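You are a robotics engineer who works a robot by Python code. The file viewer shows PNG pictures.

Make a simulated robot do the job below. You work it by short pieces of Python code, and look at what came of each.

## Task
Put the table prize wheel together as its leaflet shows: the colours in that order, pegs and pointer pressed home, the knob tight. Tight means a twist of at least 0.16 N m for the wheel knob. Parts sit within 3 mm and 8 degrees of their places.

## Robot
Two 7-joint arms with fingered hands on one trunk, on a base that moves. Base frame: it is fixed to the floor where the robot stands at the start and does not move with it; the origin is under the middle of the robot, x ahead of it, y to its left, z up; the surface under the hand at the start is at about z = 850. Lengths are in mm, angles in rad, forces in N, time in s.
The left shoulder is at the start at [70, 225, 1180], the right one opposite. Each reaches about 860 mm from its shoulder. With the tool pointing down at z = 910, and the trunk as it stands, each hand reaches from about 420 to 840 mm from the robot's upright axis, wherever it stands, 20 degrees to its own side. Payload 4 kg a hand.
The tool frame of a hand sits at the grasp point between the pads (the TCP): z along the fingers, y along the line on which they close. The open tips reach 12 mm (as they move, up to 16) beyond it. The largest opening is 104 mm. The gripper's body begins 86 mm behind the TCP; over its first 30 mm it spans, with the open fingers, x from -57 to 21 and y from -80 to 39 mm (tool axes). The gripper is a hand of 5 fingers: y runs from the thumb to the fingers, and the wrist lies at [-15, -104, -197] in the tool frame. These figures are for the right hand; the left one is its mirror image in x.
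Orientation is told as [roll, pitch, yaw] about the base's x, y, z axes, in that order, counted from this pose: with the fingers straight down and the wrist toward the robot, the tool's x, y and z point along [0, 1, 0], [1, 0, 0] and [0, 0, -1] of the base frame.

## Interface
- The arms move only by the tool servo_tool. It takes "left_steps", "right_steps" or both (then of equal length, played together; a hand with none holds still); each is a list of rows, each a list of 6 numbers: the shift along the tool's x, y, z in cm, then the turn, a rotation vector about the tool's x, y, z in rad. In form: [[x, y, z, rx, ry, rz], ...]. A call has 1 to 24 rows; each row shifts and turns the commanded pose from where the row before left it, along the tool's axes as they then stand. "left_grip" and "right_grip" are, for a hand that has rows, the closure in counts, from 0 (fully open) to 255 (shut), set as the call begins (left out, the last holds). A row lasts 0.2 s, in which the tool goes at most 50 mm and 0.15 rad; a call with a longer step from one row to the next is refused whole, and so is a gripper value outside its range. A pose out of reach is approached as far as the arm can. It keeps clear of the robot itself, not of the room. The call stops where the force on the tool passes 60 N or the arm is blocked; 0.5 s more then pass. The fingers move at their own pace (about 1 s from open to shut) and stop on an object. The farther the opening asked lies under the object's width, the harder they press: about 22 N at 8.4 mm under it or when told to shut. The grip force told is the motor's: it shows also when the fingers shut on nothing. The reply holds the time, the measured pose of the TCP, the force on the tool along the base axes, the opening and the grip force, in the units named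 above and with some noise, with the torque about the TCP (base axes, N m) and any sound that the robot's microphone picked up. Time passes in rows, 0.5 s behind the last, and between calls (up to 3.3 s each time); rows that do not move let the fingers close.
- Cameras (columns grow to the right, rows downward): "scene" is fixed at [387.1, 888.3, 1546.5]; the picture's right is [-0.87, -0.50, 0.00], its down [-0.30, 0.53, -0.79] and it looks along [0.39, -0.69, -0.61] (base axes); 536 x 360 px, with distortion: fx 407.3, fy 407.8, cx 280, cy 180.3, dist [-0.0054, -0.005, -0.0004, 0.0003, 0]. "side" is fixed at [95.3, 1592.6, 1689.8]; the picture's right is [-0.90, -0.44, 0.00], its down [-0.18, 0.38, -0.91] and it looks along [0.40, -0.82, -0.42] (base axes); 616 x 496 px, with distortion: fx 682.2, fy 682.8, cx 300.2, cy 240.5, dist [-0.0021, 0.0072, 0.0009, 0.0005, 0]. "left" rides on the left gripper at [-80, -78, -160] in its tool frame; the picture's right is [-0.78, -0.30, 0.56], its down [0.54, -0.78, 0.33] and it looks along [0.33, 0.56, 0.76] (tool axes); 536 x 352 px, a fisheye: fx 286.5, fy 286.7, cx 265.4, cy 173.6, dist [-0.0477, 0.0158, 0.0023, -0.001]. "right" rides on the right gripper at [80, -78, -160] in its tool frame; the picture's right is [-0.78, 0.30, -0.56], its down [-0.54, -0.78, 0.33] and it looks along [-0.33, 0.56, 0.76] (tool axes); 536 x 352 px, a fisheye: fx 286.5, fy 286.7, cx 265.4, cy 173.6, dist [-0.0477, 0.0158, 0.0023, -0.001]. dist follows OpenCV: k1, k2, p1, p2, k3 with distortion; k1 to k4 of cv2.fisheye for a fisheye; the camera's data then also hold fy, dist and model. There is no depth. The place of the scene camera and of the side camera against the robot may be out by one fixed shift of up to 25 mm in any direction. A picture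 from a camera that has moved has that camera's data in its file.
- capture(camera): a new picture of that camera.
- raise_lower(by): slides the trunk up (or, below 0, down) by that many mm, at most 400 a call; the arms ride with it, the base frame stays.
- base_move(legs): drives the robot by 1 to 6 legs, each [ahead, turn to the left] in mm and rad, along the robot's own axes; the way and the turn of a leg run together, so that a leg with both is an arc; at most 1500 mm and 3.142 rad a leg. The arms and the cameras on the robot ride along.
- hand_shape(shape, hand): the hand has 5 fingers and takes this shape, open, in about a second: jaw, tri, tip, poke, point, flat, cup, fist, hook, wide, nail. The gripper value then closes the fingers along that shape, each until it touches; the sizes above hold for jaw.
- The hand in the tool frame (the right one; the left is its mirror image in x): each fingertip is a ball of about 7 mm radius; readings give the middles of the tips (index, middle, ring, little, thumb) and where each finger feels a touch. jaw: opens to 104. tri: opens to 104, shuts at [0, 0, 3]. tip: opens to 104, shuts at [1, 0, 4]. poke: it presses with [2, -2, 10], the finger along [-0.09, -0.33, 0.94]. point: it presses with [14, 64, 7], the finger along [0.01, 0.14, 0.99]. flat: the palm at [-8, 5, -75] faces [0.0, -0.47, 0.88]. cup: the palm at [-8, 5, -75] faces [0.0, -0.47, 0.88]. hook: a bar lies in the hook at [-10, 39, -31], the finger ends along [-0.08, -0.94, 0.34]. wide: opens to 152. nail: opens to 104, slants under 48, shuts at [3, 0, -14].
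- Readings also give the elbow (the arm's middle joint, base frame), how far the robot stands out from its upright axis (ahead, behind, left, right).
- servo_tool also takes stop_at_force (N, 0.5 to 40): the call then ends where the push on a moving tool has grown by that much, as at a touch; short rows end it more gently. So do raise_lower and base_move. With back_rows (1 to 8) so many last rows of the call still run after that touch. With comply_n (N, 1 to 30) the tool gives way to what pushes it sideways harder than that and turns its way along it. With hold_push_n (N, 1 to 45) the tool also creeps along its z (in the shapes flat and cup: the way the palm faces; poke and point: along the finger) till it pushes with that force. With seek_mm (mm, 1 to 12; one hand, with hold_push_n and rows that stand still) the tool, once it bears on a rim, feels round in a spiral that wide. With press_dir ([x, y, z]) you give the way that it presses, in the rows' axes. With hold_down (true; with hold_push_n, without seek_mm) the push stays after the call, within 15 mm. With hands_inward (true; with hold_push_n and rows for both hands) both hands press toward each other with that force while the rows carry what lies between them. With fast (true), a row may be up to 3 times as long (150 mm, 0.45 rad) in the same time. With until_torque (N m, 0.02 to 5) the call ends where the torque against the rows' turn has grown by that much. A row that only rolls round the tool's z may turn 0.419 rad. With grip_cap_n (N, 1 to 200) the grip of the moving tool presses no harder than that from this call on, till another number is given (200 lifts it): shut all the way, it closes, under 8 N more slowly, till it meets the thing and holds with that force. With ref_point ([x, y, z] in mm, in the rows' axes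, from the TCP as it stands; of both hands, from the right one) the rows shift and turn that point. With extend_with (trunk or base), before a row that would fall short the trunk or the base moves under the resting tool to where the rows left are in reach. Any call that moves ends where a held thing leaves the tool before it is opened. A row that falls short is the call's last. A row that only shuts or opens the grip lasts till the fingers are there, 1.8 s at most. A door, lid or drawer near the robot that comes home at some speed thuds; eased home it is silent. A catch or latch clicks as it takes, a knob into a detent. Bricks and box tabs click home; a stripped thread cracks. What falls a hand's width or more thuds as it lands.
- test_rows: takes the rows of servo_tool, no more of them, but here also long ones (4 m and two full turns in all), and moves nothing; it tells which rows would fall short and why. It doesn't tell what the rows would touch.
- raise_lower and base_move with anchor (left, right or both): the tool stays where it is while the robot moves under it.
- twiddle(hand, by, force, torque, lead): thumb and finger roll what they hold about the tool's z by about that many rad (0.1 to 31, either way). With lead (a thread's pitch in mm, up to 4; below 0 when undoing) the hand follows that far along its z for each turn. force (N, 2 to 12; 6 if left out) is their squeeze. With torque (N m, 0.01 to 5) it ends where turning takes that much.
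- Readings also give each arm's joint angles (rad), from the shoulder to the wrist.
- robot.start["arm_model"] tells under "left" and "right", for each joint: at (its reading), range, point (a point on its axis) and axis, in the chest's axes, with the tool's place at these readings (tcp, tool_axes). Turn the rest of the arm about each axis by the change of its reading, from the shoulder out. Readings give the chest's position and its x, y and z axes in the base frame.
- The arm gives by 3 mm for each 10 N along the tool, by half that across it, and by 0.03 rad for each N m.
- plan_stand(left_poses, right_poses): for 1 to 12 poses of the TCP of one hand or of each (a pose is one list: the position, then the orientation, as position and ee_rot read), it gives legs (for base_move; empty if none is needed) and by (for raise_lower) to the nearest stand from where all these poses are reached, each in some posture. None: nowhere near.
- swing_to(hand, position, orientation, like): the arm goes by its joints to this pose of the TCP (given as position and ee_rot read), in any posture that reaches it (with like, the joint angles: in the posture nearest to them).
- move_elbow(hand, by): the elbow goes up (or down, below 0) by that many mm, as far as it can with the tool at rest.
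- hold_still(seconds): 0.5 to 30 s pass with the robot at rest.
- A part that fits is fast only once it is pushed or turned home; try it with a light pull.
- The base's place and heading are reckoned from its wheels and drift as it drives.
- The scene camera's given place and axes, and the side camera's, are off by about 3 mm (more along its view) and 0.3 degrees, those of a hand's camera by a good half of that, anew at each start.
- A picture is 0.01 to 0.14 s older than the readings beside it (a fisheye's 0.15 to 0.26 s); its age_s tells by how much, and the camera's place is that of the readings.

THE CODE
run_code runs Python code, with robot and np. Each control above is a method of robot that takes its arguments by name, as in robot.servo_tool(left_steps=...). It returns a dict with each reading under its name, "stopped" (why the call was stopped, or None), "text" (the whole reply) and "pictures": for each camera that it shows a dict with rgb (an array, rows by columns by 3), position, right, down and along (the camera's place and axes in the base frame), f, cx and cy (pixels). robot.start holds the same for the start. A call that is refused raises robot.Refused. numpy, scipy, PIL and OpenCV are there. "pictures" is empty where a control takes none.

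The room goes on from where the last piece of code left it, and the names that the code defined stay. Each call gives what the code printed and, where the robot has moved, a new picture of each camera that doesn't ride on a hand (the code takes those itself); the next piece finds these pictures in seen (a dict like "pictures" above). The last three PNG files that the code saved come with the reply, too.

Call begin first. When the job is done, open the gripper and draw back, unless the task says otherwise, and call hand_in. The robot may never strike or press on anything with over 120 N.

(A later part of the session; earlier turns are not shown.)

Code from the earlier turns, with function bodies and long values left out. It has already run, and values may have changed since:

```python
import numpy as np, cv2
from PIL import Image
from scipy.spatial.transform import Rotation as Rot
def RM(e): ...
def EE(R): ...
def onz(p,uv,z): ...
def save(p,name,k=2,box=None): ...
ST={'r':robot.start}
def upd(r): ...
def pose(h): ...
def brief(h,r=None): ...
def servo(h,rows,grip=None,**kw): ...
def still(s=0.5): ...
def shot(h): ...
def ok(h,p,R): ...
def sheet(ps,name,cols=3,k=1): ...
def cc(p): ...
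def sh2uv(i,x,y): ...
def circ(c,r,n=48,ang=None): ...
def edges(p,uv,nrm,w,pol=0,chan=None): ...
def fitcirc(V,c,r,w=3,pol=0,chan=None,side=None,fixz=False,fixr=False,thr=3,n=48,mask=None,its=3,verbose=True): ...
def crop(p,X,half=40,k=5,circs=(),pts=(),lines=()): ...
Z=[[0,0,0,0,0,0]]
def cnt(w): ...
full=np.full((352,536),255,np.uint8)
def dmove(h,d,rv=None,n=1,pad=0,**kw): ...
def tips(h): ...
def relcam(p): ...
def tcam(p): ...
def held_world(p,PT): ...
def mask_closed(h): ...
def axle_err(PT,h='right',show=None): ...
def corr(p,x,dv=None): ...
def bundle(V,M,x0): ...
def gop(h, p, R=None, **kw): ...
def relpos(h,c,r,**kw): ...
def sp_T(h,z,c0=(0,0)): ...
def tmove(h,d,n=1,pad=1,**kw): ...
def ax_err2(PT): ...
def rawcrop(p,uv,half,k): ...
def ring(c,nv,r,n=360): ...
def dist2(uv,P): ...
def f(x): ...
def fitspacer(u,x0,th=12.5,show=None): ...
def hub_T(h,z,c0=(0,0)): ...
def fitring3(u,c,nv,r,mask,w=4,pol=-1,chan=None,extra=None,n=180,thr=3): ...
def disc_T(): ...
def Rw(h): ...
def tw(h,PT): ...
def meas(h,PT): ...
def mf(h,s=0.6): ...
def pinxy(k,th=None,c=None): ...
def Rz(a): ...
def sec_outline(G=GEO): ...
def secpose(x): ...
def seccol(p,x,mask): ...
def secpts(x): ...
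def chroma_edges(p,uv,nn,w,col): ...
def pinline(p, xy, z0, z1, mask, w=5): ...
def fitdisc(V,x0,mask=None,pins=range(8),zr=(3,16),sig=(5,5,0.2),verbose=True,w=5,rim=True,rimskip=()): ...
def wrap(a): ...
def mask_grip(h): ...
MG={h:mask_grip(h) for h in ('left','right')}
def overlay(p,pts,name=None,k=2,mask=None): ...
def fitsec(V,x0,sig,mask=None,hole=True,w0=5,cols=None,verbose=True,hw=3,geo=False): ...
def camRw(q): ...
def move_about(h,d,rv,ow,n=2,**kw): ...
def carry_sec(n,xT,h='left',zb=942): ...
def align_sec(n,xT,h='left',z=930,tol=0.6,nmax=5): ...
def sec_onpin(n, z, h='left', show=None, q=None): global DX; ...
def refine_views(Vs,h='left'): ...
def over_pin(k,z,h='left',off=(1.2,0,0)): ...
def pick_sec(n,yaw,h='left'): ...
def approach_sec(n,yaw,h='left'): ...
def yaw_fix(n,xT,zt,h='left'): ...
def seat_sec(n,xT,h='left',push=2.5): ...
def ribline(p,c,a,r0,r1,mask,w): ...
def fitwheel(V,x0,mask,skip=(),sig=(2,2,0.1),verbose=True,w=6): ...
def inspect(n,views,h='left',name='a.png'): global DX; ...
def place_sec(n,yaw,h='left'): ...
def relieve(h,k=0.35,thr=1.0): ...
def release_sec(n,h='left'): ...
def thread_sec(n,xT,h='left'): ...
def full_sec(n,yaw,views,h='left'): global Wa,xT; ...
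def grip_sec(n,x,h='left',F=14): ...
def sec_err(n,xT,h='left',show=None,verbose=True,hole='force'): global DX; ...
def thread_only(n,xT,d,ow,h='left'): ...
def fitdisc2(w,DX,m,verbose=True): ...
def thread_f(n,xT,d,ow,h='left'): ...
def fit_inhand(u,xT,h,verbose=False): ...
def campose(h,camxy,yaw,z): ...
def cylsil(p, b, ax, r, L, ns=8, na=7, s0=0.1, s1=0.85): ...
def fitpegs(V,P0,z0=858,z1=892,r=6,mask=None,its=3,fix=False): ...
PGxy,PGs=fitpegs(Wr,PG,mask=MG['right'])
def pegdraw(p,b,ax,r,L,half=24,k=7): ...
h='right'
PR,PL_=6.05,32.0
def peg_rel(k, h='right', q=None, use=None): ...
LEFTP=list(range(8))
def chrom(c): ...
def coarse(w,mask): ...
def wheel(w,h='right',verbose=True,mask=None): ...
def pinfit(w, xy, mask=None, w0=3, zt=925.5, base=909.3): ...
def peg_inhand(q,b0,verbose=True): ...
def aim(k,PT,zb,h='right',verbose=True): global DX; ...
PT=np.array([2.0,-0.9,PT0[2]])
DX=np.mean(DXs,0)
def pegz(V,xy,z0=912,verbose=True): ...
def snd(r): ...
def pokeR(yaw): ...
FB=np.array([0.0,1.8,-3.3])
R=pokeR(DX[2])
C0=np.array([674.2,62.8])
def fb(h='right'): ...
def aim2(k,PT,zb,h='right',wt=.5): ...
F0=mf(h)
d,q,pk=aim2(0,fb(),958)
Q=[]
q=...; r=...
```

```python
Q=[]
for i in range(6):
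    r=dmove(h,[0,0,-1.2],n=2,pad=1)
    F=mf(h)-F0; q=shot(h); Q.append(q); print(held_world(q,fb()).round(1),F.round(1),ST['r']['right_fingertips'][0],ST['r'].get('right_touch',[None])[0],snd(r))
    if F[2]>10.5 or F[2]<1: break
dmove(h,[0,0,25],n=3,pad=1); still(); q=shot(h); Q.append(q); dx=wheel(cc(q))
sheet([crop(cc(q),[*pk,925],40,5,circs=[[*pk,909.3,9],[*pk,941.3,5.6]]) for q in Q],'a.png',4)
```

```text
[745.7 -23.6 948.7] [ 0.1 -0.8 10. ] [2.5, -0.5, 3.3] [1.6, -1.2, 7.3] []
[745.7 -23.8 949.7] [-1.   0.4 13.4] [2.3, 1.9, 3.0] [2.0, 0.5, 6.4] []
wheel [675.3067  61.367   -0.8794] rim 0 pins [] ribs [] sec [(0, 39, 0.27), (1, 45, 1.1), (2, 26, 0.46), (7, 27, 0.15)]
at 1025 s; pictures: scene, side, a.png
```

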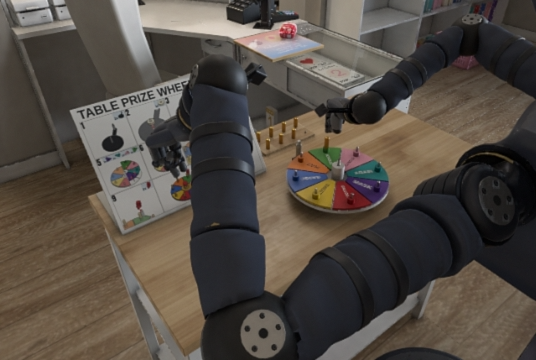

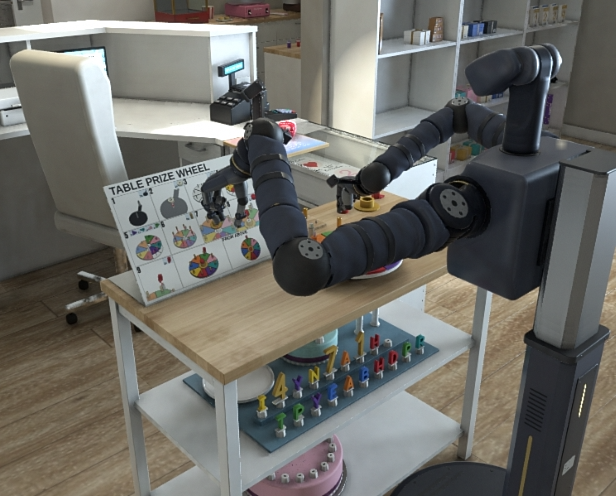

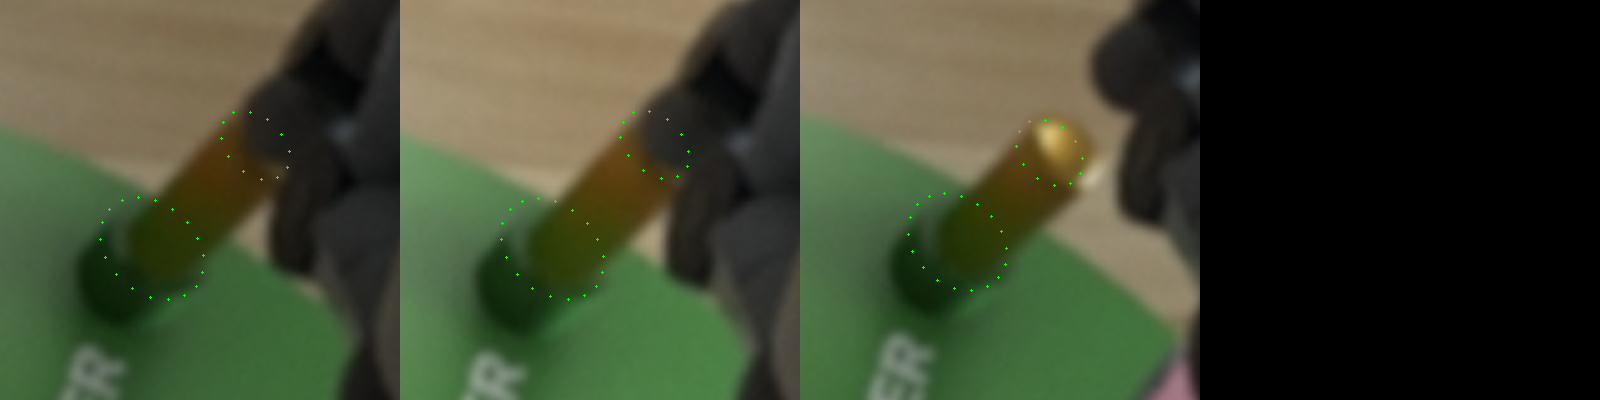

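```python
DX[2]=dx[2]; PEGGED=[0]
dmove(h,[0,0,30],n=2); gop(h,[790,-70,1000],[0,0,0.0]); upd(robot.hand_shape(shape='tri',hand=h)); still(1.5); servo(h,Z*5,cnt(30),grip_cap_n=10); still(); tips(h)
def quiet(f,*a,**k):
    import io,contextlib
    with contextlib.redirect_stdout(io.StringIO()): return f(*a,**k)
def peg_direct(k,q):
    w=cc(q); m=MG['right'].copy(); cv2.circle(m,(238,232),22,255,-1)
    x=quiet(fitpegs,[w],PGxy[[k]],*PGs,mask=m,fix=True)[0][0]; return x
def pick_peg(k,yaw=0.0,h='right'):
    p,_=pose(h)
    gop(h,[*PGxy[k],max(p[2]-30,965)],[0,0,yaw],grip=cnt(28)); gop(h,[*PGxy[k],905],[0,0,yaw])
    for z in (898,878.5,878.5,878.5):
        q=shot(h); xy=peg_direct(k,q); t=held_world(q,[1.7,-0.2,0]); d=np.r_[xy-t[:2],z-t[2]]; print('  pick',d.round(1),(xy-PGxy[k]).round(1))
        assert np.linalg.norm(xy-PGxy[k])<4
        if np.linalg.norm(d[:2])<.6 and abs(d[2])<1.5: break
        r=dmove(h,d,n=3,pad=1,**(dict(stop_at_force=4) if d[2]<-10 else {})); assert not r['stopped'],r['stopped']; still()
    servo(h,Z*3,cnt(18),grip_cap_n=5); servo(h,Z*8,255,grip_cap_n=5); still(); q2=shot(h); zs=[held_world(a,[0,0,0])[2] for a in (q2,shot(h),shot(h))]
    servo(h,Z*3,255,grip_cap_n=9); tips(h)
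    r=dmove(h,[0,0,16],n=4,pad=0,stop_at_force=4); assert not r['stopped'],r['stopped']
    dmove(h,[0,0,18],n=2,pad=1); still(); q=shot(h)
    b=peg_inhand(q,np.array([1.7,-0.4,858-np.mean(zs)])); print('  bottom z in T',b[2].round(1),'w',ST['r'][h+'_grip_width'],'g',ST['r'][h+'_grip_force'])
    LEFTP.remove(k); return b,q
b,q=pick_peg(2)
Image.fromarray(pegdraw(tcam(q),b,[0,0,1],PR,PL_,50,7)).save('a.png')
```

```text
tips [[9.1, 22.1, 4.4], [-9.0, 22.7, 4.2]] [0.4, -22.2, 2.8] touch None
  pick [-1.2  0.8 -8. ] [-0.9  0.9]
  pick [ -0.4   0.7 -19.1] [-0.9  1.1]
Traceback (most recent call last):
  File "code132", line 8, in peg_direct
    x=quiet(fitpegs,[w],PGxy[[k]],*PGs,mask=m,fix=True)[0][0]; return x
      ~~~~~^^^^^^^^^^^^^^^^^^^^^^^^^^^^^^^^^^^^^^^^^^^^
  File "code132", line 5, in quiet
    with contextlib.redirect_stdout(io.StringIO()): return f(*a,**k)
                                                           ~^^^^^^^^
  File "code108", line 30, in fitpegs
    s=least_squares(f,x[:-3] if fix else x,loss='soft_l1',f_scale=.3); x[:len(s.x)]=s.x
  File "code108", line 29, in f
    return np.concatenate([((cylsil(p,[*y[2*k:2*k+2],y[-3]],[0,0,1],y[-1],y[-2]-y[-3])[0]-e)*nn).sum(1)[g] for k,p,g,e,nn in D])
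           ~~~~~~~~~~~~~~^^^^^^^^^^^^^^^^^^^^^^^^^^^^^^^^^^^^^^^^^^^^^^^^^^^^^^^^^^^^^^^^^^^^^^^^^^^^^^^^^^^^^^^^^^^^^^^^^^^^^^^
ValueError: need at least one array to concatenate
at 1040 s; pictures: scene, side
```

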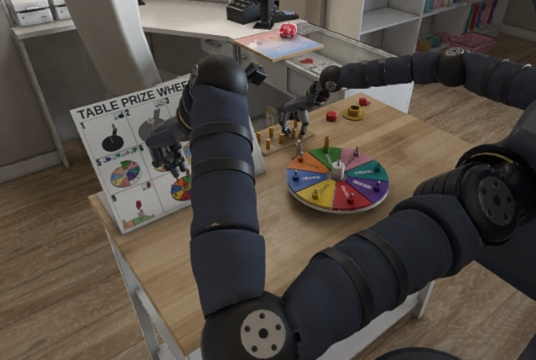

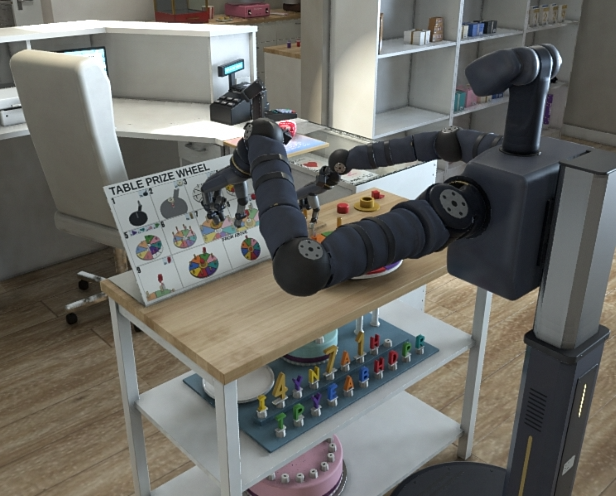

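```python
def peg_direct(k,q):
    return quiet(fitpegs,[cc(q)],PGxy[[k]],*PGs,mask=full,fix=True)[0][0]
def pick_peg(k,yaw=0.0,h='right',approach=True):
    p,_=pose(h)
    if approach: gop(h,[*PGxy[k],max(p[2]-30,965)],[0,0,yaw],grip=cnt(28)); gop(h,[*PGxy[k],905],[0,0,yaw])
    for z in ((898,) if approach else ())+(878.5,878.5,878.5):
        q=shot(h); xy=peg_direct(k,q); t=held_world(q,[1.7,-0.2,0]); d=np.r_[xy-t[:2],z-t[2]]; print('  pick',d.round(1),(xy-PGxy[k]).round(1))
        assert np.linalg.norm(xy-PGxy[k])<4
        if np.linalg.norm(d[:2])<.6 and abs(d[2])<1.5: break
        r=dmove(h,d,n=3,pad=1,**(dict(stop_at_force=4) if d[2]<-10 else {})); assert not r['stopped'],r['stopped']; still()
    servo(h,Z*3,cnt(18),grip_cap_n=5); servo(h,Z*8,255,grip_cap_n=5); still(); q2=shot(h); zs=[held_world(a,[0,0,0])[2] for a in (q2,shot(h),shot(h))]
    servo(h,Z*3,255,grip_cap_n=9); tips(h)
    r=dmove(h,[0,0,16],n=4,pad=0,stop_at_force=4); assert not r['stopped'],r['stopped']
    dmove(h,[0,0,18],n=2,pad=1); still(); q=shot(h)
    b=peg_inhand(q,np.array([1.7,-0.4,858-np.mean(zs)])); print('  bottom z in T',b[2].round(1),'w',ST['r'][h+'_grip_width'],'g',ST['r'][h+'_grip_force'])
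    LEFTP.remove(k); return b,q
b,q=pick_peg(2,approach=False)
Image.fromarray(pegdraw(tcam(q),b,[0,0,1],PR,PL_,50,7)).save('a.png')
```

```text
pick [ 0.8 -0.2  0.7] [ 0.4 -0.1]
  pick [-0.4  0.2 -0.5] [0.  1.1]
tips [[7.8, 6.9, 4.8], [-9.6, 9.4, 3.1]] [0.0, -10.8, 3.2] touch [[4.4, 4.9, 3.2], [-6.3, 5.2, 3.9], None, None, [0.2, -5.6, 3.1]]
  inhand [ 1.81 -1.51] n 15 med 0.29 grow -0.63
  bottom z in T -20.6 w 3.3 g 9.1
at 1049 s; pictures: scene, side, a.png
```

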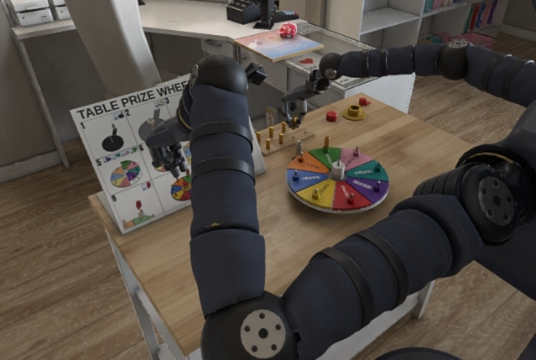

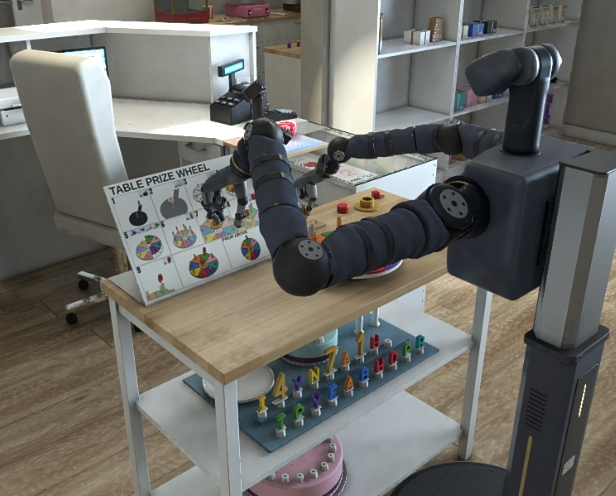

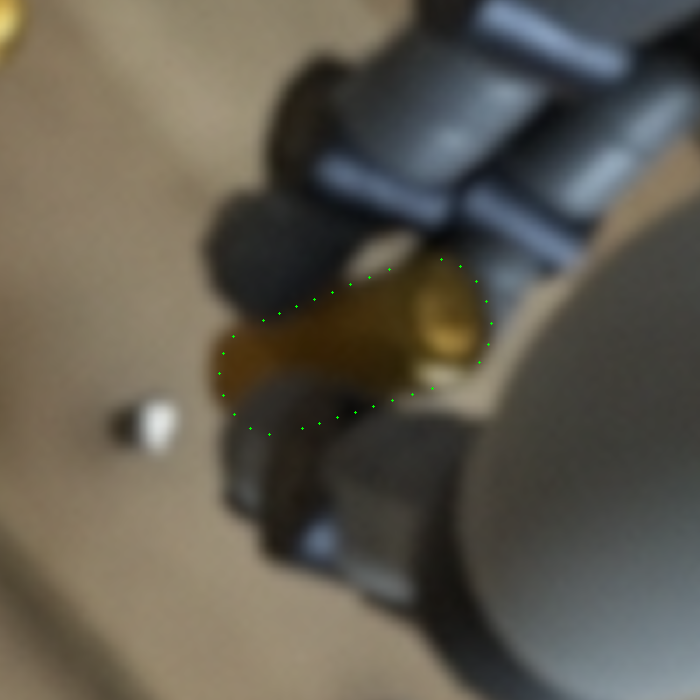

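```python
BI=np.array([.5,-1.0,0])
def to_pin(k,b,yaw=0.3,h='right'):
    global PT,F0,pk
    p,_=pose(h); dmove(h,[0,0,985-p[2]],n=3)
    pk=pinxy(k,DX[2],C0); gop(h,[pk[0]-1.5,pk[1],982],[0,0,yaw])
    q=shot(h); PT=peg_inhand(q,b)-BI
    d,q,pk=aim(k,PT,940); assert np.linalg.norm(d[:2])<25; dmove(h,[d[0],d[1],0],n=2); dmove(h,[0,0,d[2]],n=2,pad=1); still()
    d,q,pk=aim(k,PT,931); x,inf=pinfit(cc(q),pk); off=np.zeros(2) if x is None else np.clip((x-pk)*.5,-.6,.6); print('  pinfit',None if x is None else (x-pk).round(2),inf); Q=[q]; PK=[pk]
    dmove(h,d+np.r_[off,0],n=2,pad=1); still()
    for i in range(4):
        d,q,pk=aim(k,PT,930.5); d[:2]+=off
        if np.linalg.norm(d[:2])<.55 or i==3: break
        dmove(h,d*[.85,.85,.7],pad=1); still()
    Q.append(q); PK.append(pk); F0=mf(h)
    sheet([crop(cc(q),[*pk,925],36,9,circs=[[*pk,909.3,9],[*pk,909.3,2.5],[*held_world(q,PT),6]],pts=[[*pk,923]]) for q,pk in zip(Q,PK)],'a.png',2)
    return d
def start_peg(d,h='right'):
    zb=np.mean([meas(h,PT)[2] for i in range(2)])
    r=dmove(h,[d[0]*.7,d[1]*.7,0],pad=0)
    r=dmove(h,[0,0,919.5-zb],n=9,stop_at_force=3.0); F=mf(h)-F0; q=shot(h); t=held_world(q,PT); b2=peg_inhand(q,PT+BI)
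    print('  start',bool(r['stopped']),t.round(1),F.round(1),'shift in hand',(b2-BI-PT).round(1)); return t,F,b2-BI-PT
d=to_pin(1,b)
```

```text
inhand [ 2.16 -0.59] n 16 med 0.42 grow -0.39
  aim [ -1.5   0.1 -19.4] bottom [787.8  52.1 959.4] wheel [674.843  62.647  -0.879]
  aim [ 0.6  0.4 -9.2] bottom [786.   52.1 940.2] wheel [674.993  62.851  -0.878]
  pinfit [ 0.8  -1.65] (23, 0.49, np.float64(-0.12))
  aim [-1.4  0.4 -0.1] bottom [787.5  53.1 930.6] wheel [674.592  63.775  -0.877]
  aim [-0.3  1.2  0.1] bottom [786.1  51.  930.4] wheel [674.34   62.422  -0.877]
  aim [-0.   0.2  0.5] bottom [786.3  52.3 930. ] wheel [674.804  62.774  -0.877]
  aim [-0.1  0.3  0.5] bottom [786.3  52.2 930. ] wheel [674.746  62.764  -0.877]
at 1060 s; pictures: scene, side, a.png
```

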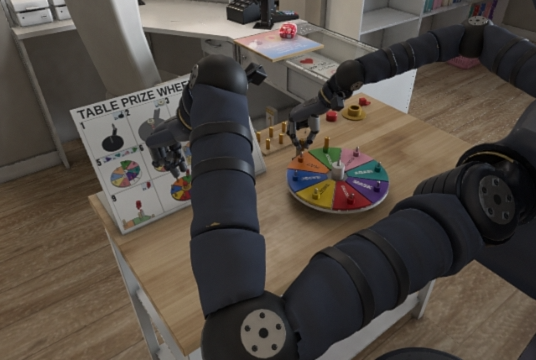

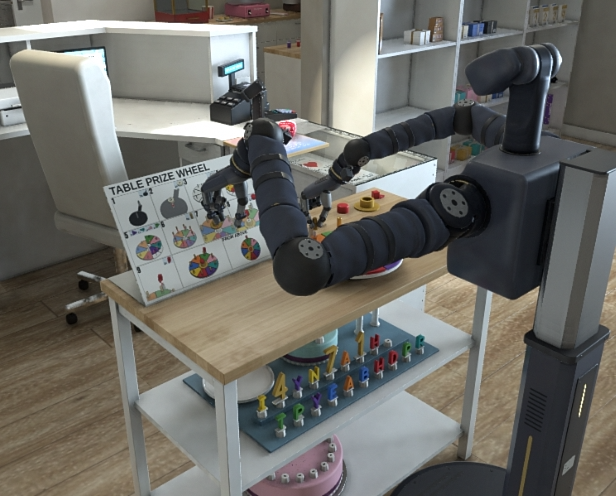

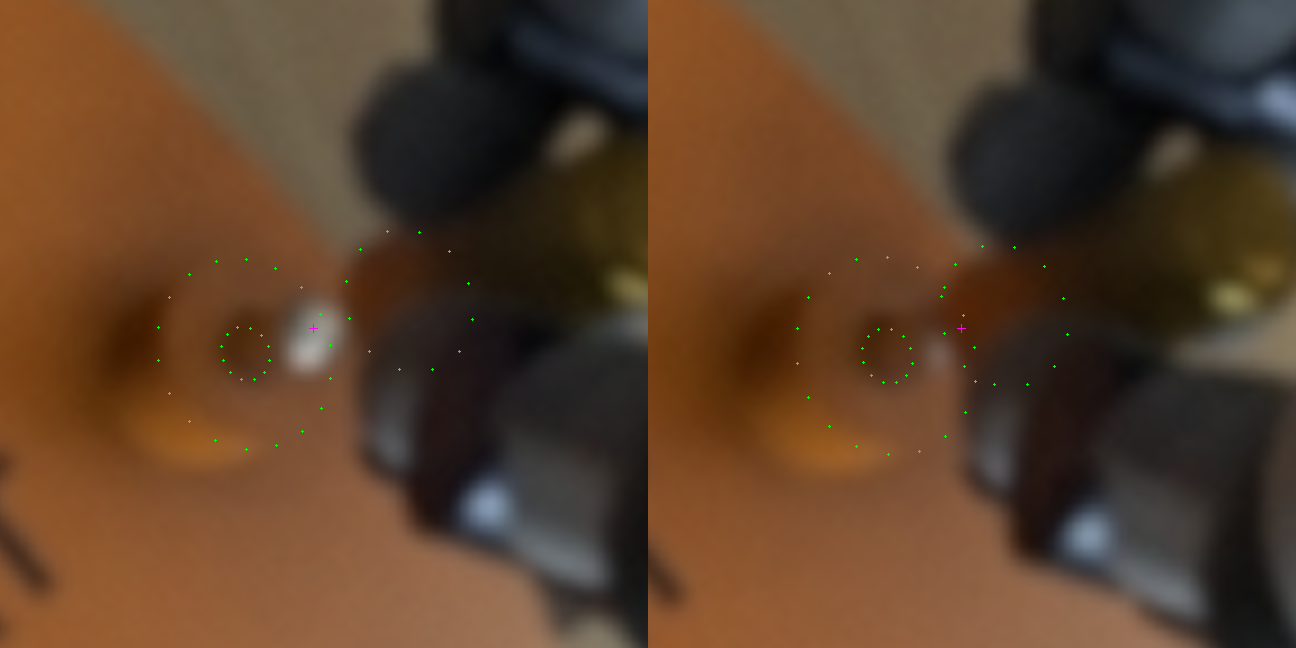

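```python
t,F,sh=start_peg(np.array([-.6,.6,0]))
def press_held(h='right'):
    heard=False
    F=mf(h)-F0
    if np.hypot(*F[:2])>.7: dmove(h,[F[0]*.4,F[1]*.4,0],pad=1)
    servo(h,Z*3,255,grip_cap_n=13); tips(h)
    for i in range(12):
        r=dmove(h,[0,0,-2.5 if i<3 else -1.4],n=2,pad=1); s_=[l for l in snd(r)]; F=mf(h)-F0; s_+=snd(ST['r']); q=shot(h); heard|=any('snap' in l for l in s_)
        b2=peg_inhand(q,PT+BI,False); print('  ',held_world(q,PT).round(1),F.round(1),(b2-BI-PT).round(1),ST['r'][h+'_grip_width'],s_)
        if F[2]>9.5: break
        if np.hypot(*F[:2])>1.2: dmove(h,[F[0]*.35,F[1]*.35,0])
        if held_world(q,PT)[2]<905: break
    return heard
if t[2]<921.5 and np.linalg.norm(sh)<1.6: print(press_held())
q=shot(h); Image.fromarray(crop(cc(q),[*pk,925],40,9,circs=[[*pk,909.3,9],[*pk,942.5,5.6]])).save('a.png')
```

```text
inhand [ 2.68 -1.39] n 17 med 0.24 grow -0.41
  start False [786.3  51.3 921.5] [0.7 0.1 0.7] shift in hand [ 0.5 -0.8  0. ]
tips [[9.0, 7.5, 4.3], [-9.9, 7.4, 3.6]] [0.4, -9.3, 3.4] touch [[5.1, 5.0, 2.5], [-5.4, 4.7, 3.1], None, None, [1.8, -3.9, 1.8]]
   [785.9  51.7 918.5] [-0.3  0.2  1.9] [ 2.  -1.1  0. ] 2.5 []
   [786.1  52.7 917.2] [-0.  -0.2  3.1] [ 2.1 -1.2  0. ] 2.5 []
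   [786.5  51.7 914.9] [-0.  -0.5  3.2] [2.7 0.1 0. ] 1.3 []
   [786.6  51.8 914.5] [-0.2 -0.4  4.2] [ 2.8 -0.5  0. ] 1.2 []
   [786.5  51.3 913.1] [-0.4  0.   5.1] [ 3.5 -0.5  0. ] 1.5 []
   [787.1  52.5 913.5] [-1.4 -0.8  7. ] [ 3.5 -0.8  0. ] 1.8 []
   [786.2  52.9 912.1] [-0.8 -0.6  8.4] [ 4.  -1.9  0. ] 2.1 []
   [784.9  51.8 910.5] [-1.7 -0.2  9.4] [-0.   0.3  0. ] 2.8 []
   [785.1  51.6 910.4] [-1.1 -0.9 10.4] [0.6 1.3 0. ] 1.8 []
False
at 1078 s; pictures: scene, side, a.png
```

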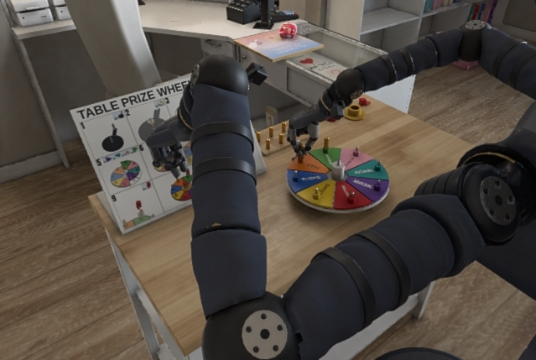

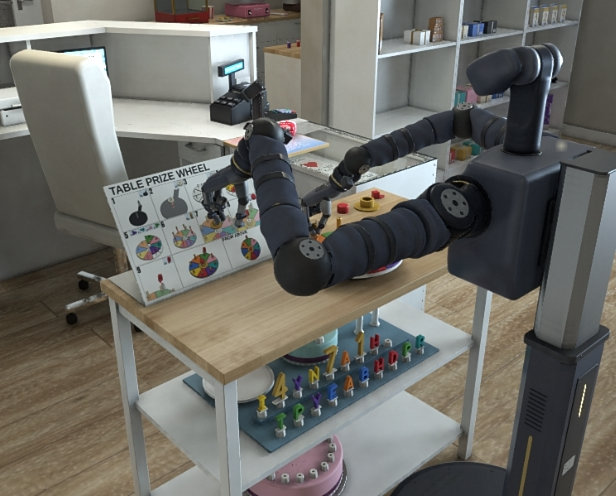

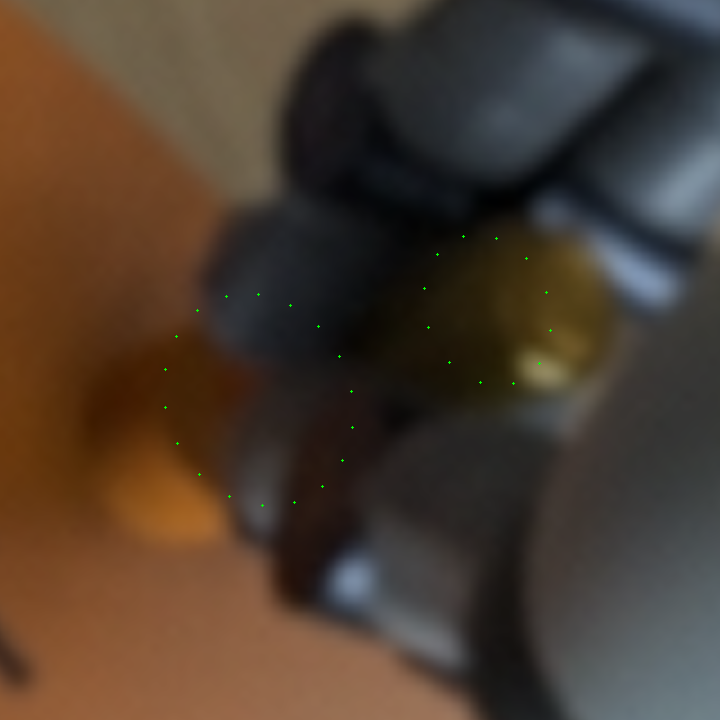

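```python
def spin_held(ang,h='right',n=12):
    p,R=pose(h); c=np.r_[C0,p[2]]; rows=[]
    # rigid turn about the axle
    Rn=Rz(ang/n); d=R.T@(c+Rn@(p-c)-p)/10; w=R.T@np.array([0,0,ang/n])
    r=servo(h,[[float(v) for v in np.r_[d,w]]]*n+Z*2,stop_at_force=None) if False else servo(h,[[float(v) for v in np.r_[d,w]]]*n+Z*2)
    print('  spun',r['stopped'],r[h+'_wrist_force']); DX[2]+=ang
def finish_peg(k,spin=True,h='right'):
    F=mf(h)-F0; dmove(h,[0,0,max(F[2],0)*.35],pad=1)
    servo(h,Z*3,cnt(14),grip_cap_n=5); dmove(h,[0,0,3],pad=1)
    if spin:
        servo(h,Z*6,255,grip_cap_n=4); print('  F',(mf(h)-F0).round(1)); 
        q=shot(h); DX[2]=wheel(cc(q),verbose=False)[2]; ang=wrap(-0.09-(DX[2]+(k+1)*np.pi/4)); spin_held(ang)
    servo(h,Z*3,cnt(28),grip_cap_n=6); dmove(h,[0,0,55],n=4,pad=1); still(); q=shot(h); dx=wheel(cc(q),verbose=False); DX[2]=dx[2]; PEGGED.append(k); print('  wheel',dx.round(3))
    pegz([cc(q)],pinxy(k,dx[2],dx[:2]),915); return q
q=finish_peg(1); save(q,'a.png',2)
```

```text
F [-0.9 -0.1 -0.2]
  spun None [0.1, 1.4, 0.9]
  wheel [673.761  62.012  -1.638]
peg [747.76 -22.25 917.13] off [0.33 0.1 ] n 22 0.1
at 1092 s; pictures: scene, side, a.png
```

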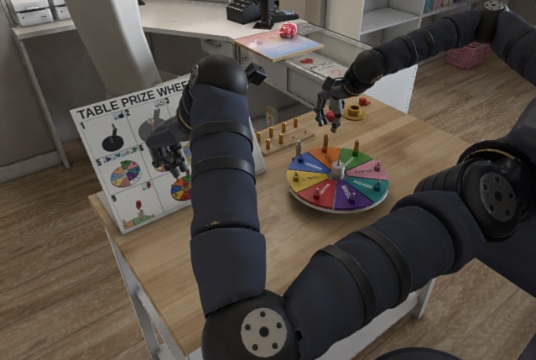

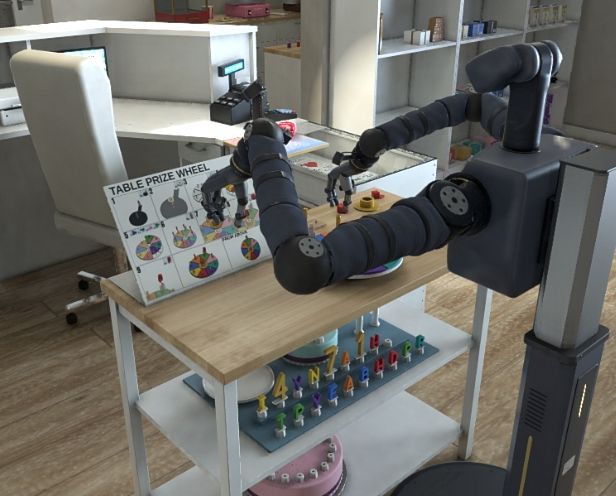

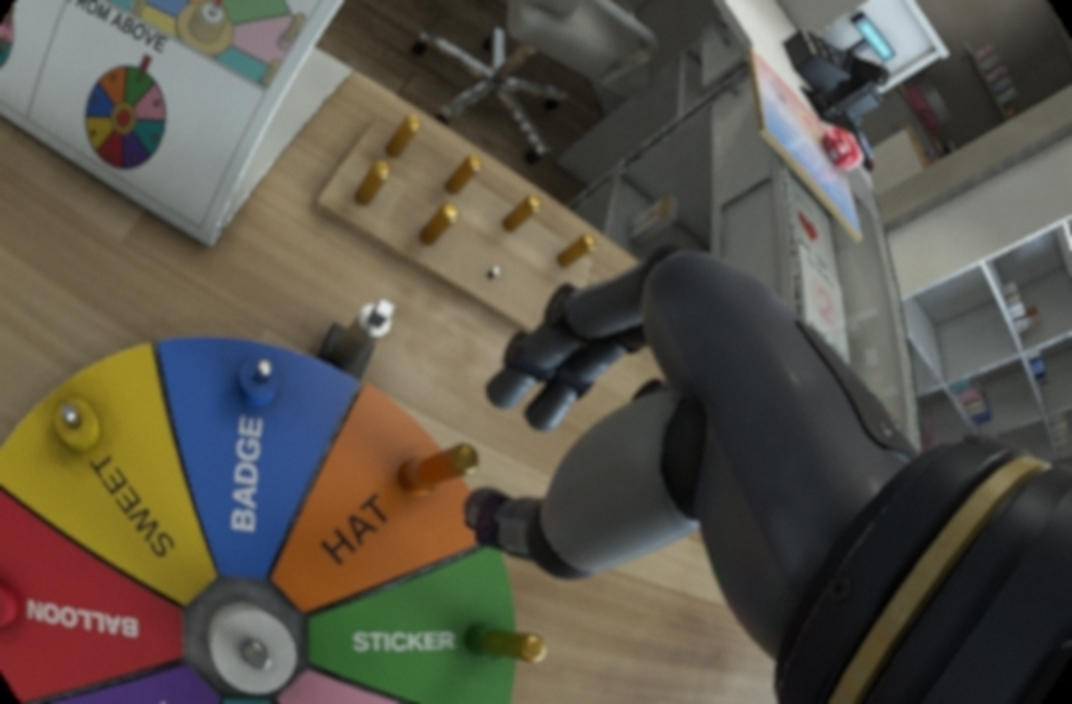

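```python
gop(h,[760,-170,1020],[0,0,-0.4])
r=upd(robot.base_move(legs=[[0,0.3]])); print(r['stopped'],r['robot x, y, heading'],snd(r)); brief(h); still()
for k in LEFTP: print(k,ok(h,[*PGxy[k],878],RM([0,0,0]))[1][:90].split('\n')[0])
Va=[]
for p,yaw in [([800,-60,990],0.0),([850,-110,965],0.1),([860,-150,950],0.3)]:
    gop(h,p,[0,0,yaw]); Va.append(shot(h))
Wa=refine_views(Va,h); print([wheel(w,verbose=False).round(3) for w in Wa])
overlay(Wa[1],[[*PGxy[k],z] for k in range(8) for z in (858,890)],'a.png',2);
```

```text
None [217.8, 235.5, -0.107] []
right t 1095.0 p [856.5, 7.2, 1021.1] e [-0.002, -0.001, -0.101] F [-1.5, -0.5, 0.5] T [0.02, 0.0, 0.02] w 25.6 g 0.2 stop None
0 every row is in reach
1 every row is in reach
4 every row is in reach
5 every row is in reach
6 every row is in reach
7 every row is in reach
[array([674.03 ,  63.729,  -1.636]), array([675.015,  63.686,  -1.642]), array([674.824,  64.977,  -3.142])]
at 1101 s; pictures: scene, side, a.png
```

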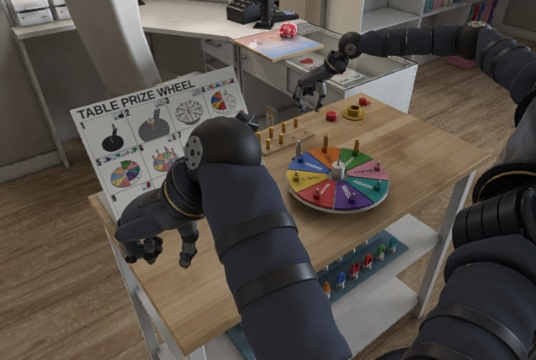

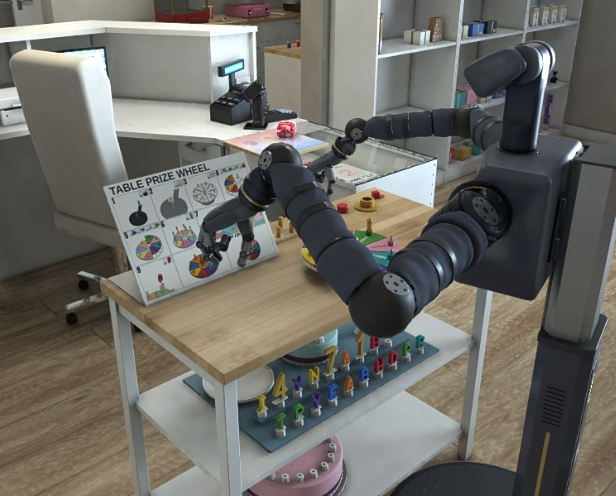

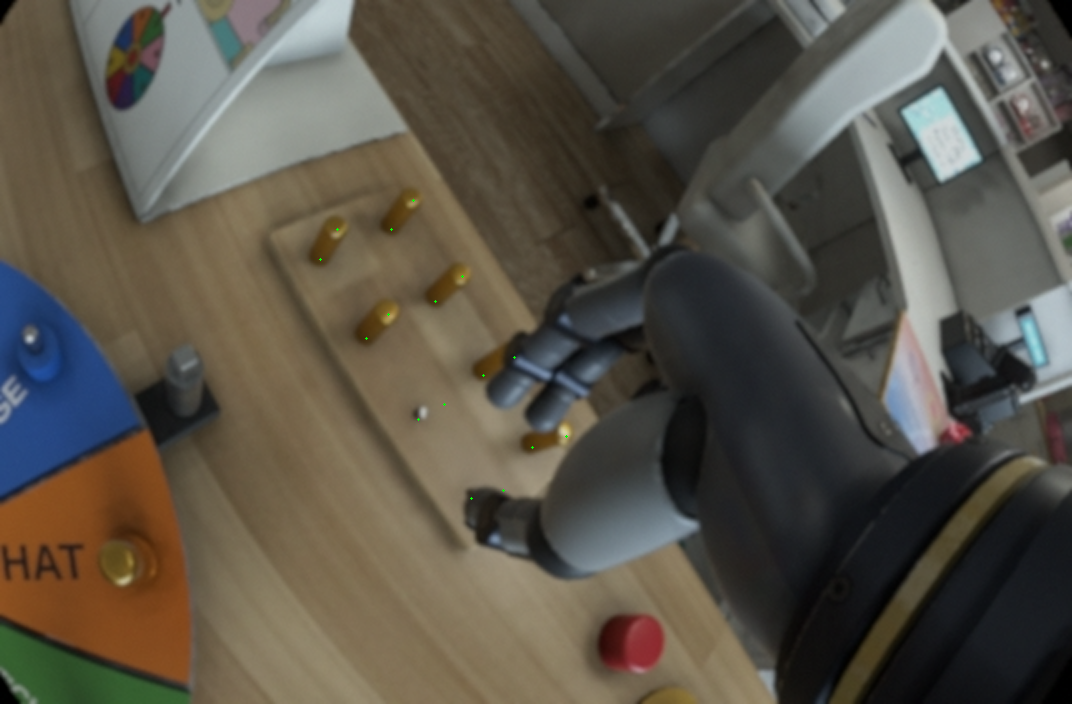

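```python
new,_=fitpegs(Wa,PGxy[LEFTP],*PGs,mask=MG[h],fix=True); print((new-PGxy[LEFTP]).round(1)); sh_=np.median(new-PGxy[LEFTP],0); PGxy=PGxy+sh_; C0=C0+[0.3,1.0]
A=onz(Wa[1],(143/2,218/2),850); B=onz(Wa[1],(405/2,133/2),850); print(A,B)
nrm=np.array([B[1]-A[1],A[0]-B[0]]); nrm/=np.linalg.norm(nrm); print(nrm,[(k,round((PGxy[k]-A[:2])@nrm)) for k in LEFTP])
for k in (0,4):
  for yaw in (-0.2,0,0.2):
    R=RM([0,0,yaw]); print(k,yaw,[round(((R@np.array(v))[:2]+PGxy[k]-A[:2])@nrm) for v in [(80,-78,-160),(24,45,-60),(24,-68,-100)]],(R@np.array([80,-78,-160.])+[*PGxy[k],878]).round())
b,q=pick_peg(1); d=to_pin(2,b)
```

```text
med 0.34 n 386 [858.03 890.05   6.06]
[[1.3 2.2]
 [1.3 2.1]
 [1.2 2.3]
 [1.4 2.4]
 [1.8 2.6]
 [2.1 2.5]]
[880.58213781  85.3465984  850.        ] [1049.43604064   10.37098334  850.        ]
[-0.4058195  -0.91395324] [(0, 64), (1, 113), (4, 63), (5, 113), (6, 163), (7, 213)]
0 -0.2 [2, 30, 55] [ 867.   89. 1038.]
0 0 [22, 23, 69] [ 849.   75. 1038.]
0 0.2 [44, 18, 83] [ 835.   58. 1038.]
4 -0.2 [2, 30, 54] [ 913.   69. 1038.]
4 0 [21, 23, 68] [ 895.   56. 1038.]
4 0.2 [43, 17, 83] [ 881.   38. 1038.]
  pick [-3.8 -0.6 -6.1] [-0.6  0.7]
  pick [ -0.3   1.3 -19.7] [-0.   0.5]
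  pick [-0.4  1.   0.2] [-1.3 -0.2]
  pick [ 0.1  0.  -1. ] [-0.4  0.1]
tips [[8.2, 7.9, 4.5], [-8.4, 10.2, 3.2]] [0.8, -9.8, 2.3] touch [[5.0, 5.0, 2.9], [-6.1, 6.5, 2.7], None, None, [0.4, -4.4, 1.3]]
  inhand [ 3.49 -2.14] n 15 med 0.28 grow -0.61
  bottom z in T -21.3 w 6.0 g 9.4
  inhand [ 3.5  -2.62] n 17 med 0.34 grow -0.19
  aim [ -2.6  -0.3 -22.1] bottom [788.7  56.9 962.1] wheel [674.324  64.046  -1.637]
  aim [-0.1  1.  -8.4] bottom [786.5  56.3 939.4] wheel [674.576  64.667  -1.637]
  pinfit [ 1.44 -0.71] (16, 0.37, np.float64(0.46))
  aim [-1.   0.8 -0.3] bottom [786.9  54.9 930.8] wheel [674.209  63.126  -1.638]
  aim [-0.5 -0.2 -0.1] bottom [786.9  56.1 930.6] wheel [674.619  63.222  -1.637]
  aim [-0.5 -0.1 -0.1] bottom [786.9  56.  930.6] wheel [674.611  63.212  -1.636]
at 1125 s; pictures: scene, side, a.png
```

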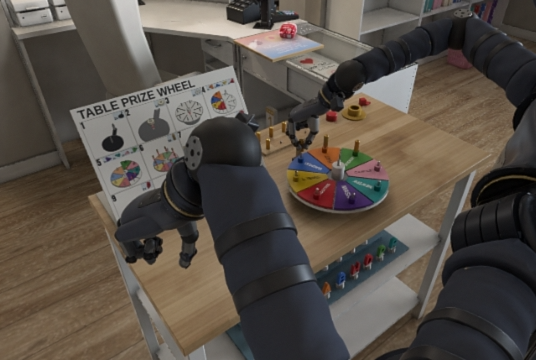

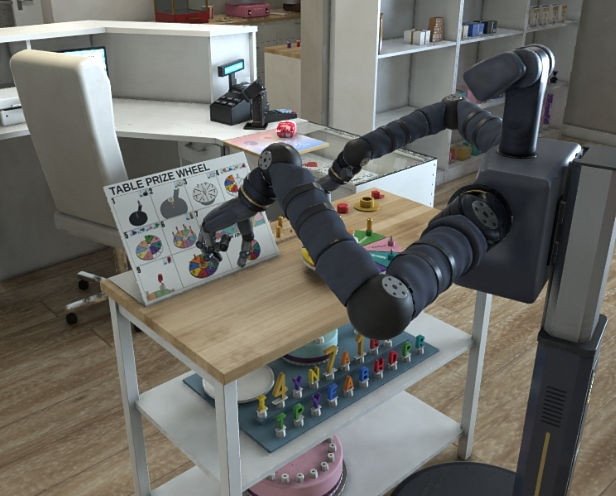

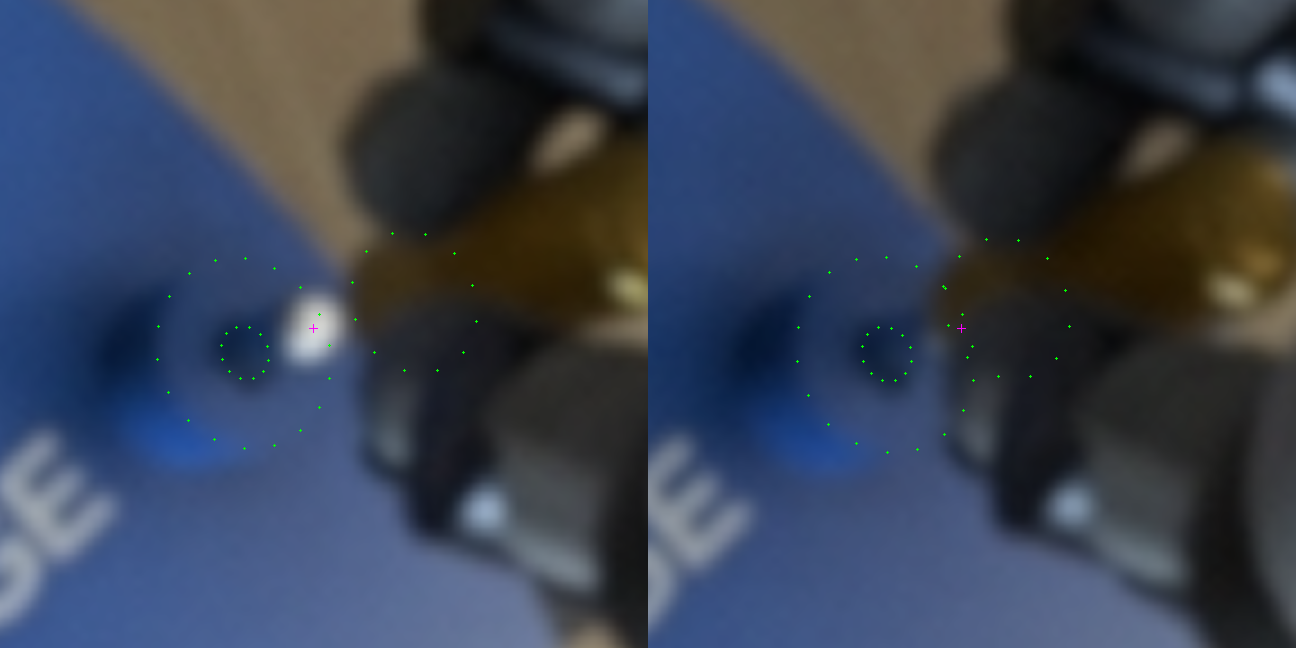

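```python
def seat_light(h='right',lim=4.5):
    for i in range(6):
        F=mf(h)-F0; zb=meas(h,PT)[2]; print('   z',zb.round(1),F.round(1))
        if F[2]>lim or zb<912.5: break
        dmove(h,[F[0]*.35,F[1]*.35,-2.2],n=2,pad=1)
    return zb,F
t,F,sh=start_peg(np.array([-.4,-.2,0]))
if t[2]<922 and np.linalg.norm(sh)<2 and F[2]<3:
    seat_light(); q=finish_peg(2); save(q,'a.png',2)
```

```text
inhand [ 3.38 -3.12] n 17 med 0.29 grow 0.04
  start False [786.9  55.8 921.4] [ 1.2 -0.2  2.2] shift in hand [-0.1 -0.5  0. ]
   z 921.4 [1.7 0.4 2.2]
   z 919.3 [ 2.2 -0.   2.9]
   z 916.7 [ 1.2 -0.1  3.2]
   z 915.7 [0.5 0.1 2.2]
   z 913.5 [-0.1 -0.1  3.7]
   z 912.1 [0.5 0.  5.2]
  F [-0.   0.2  0.1]
  spun None [0.8, 0.8, 0.6]
  wheel [673.638  63.848  -2.438]
peg [746.31 -21.48 916.69] off [0.19 0.05] n 21 0.09
at 1148 s; pictures: scene, side, a.png
```

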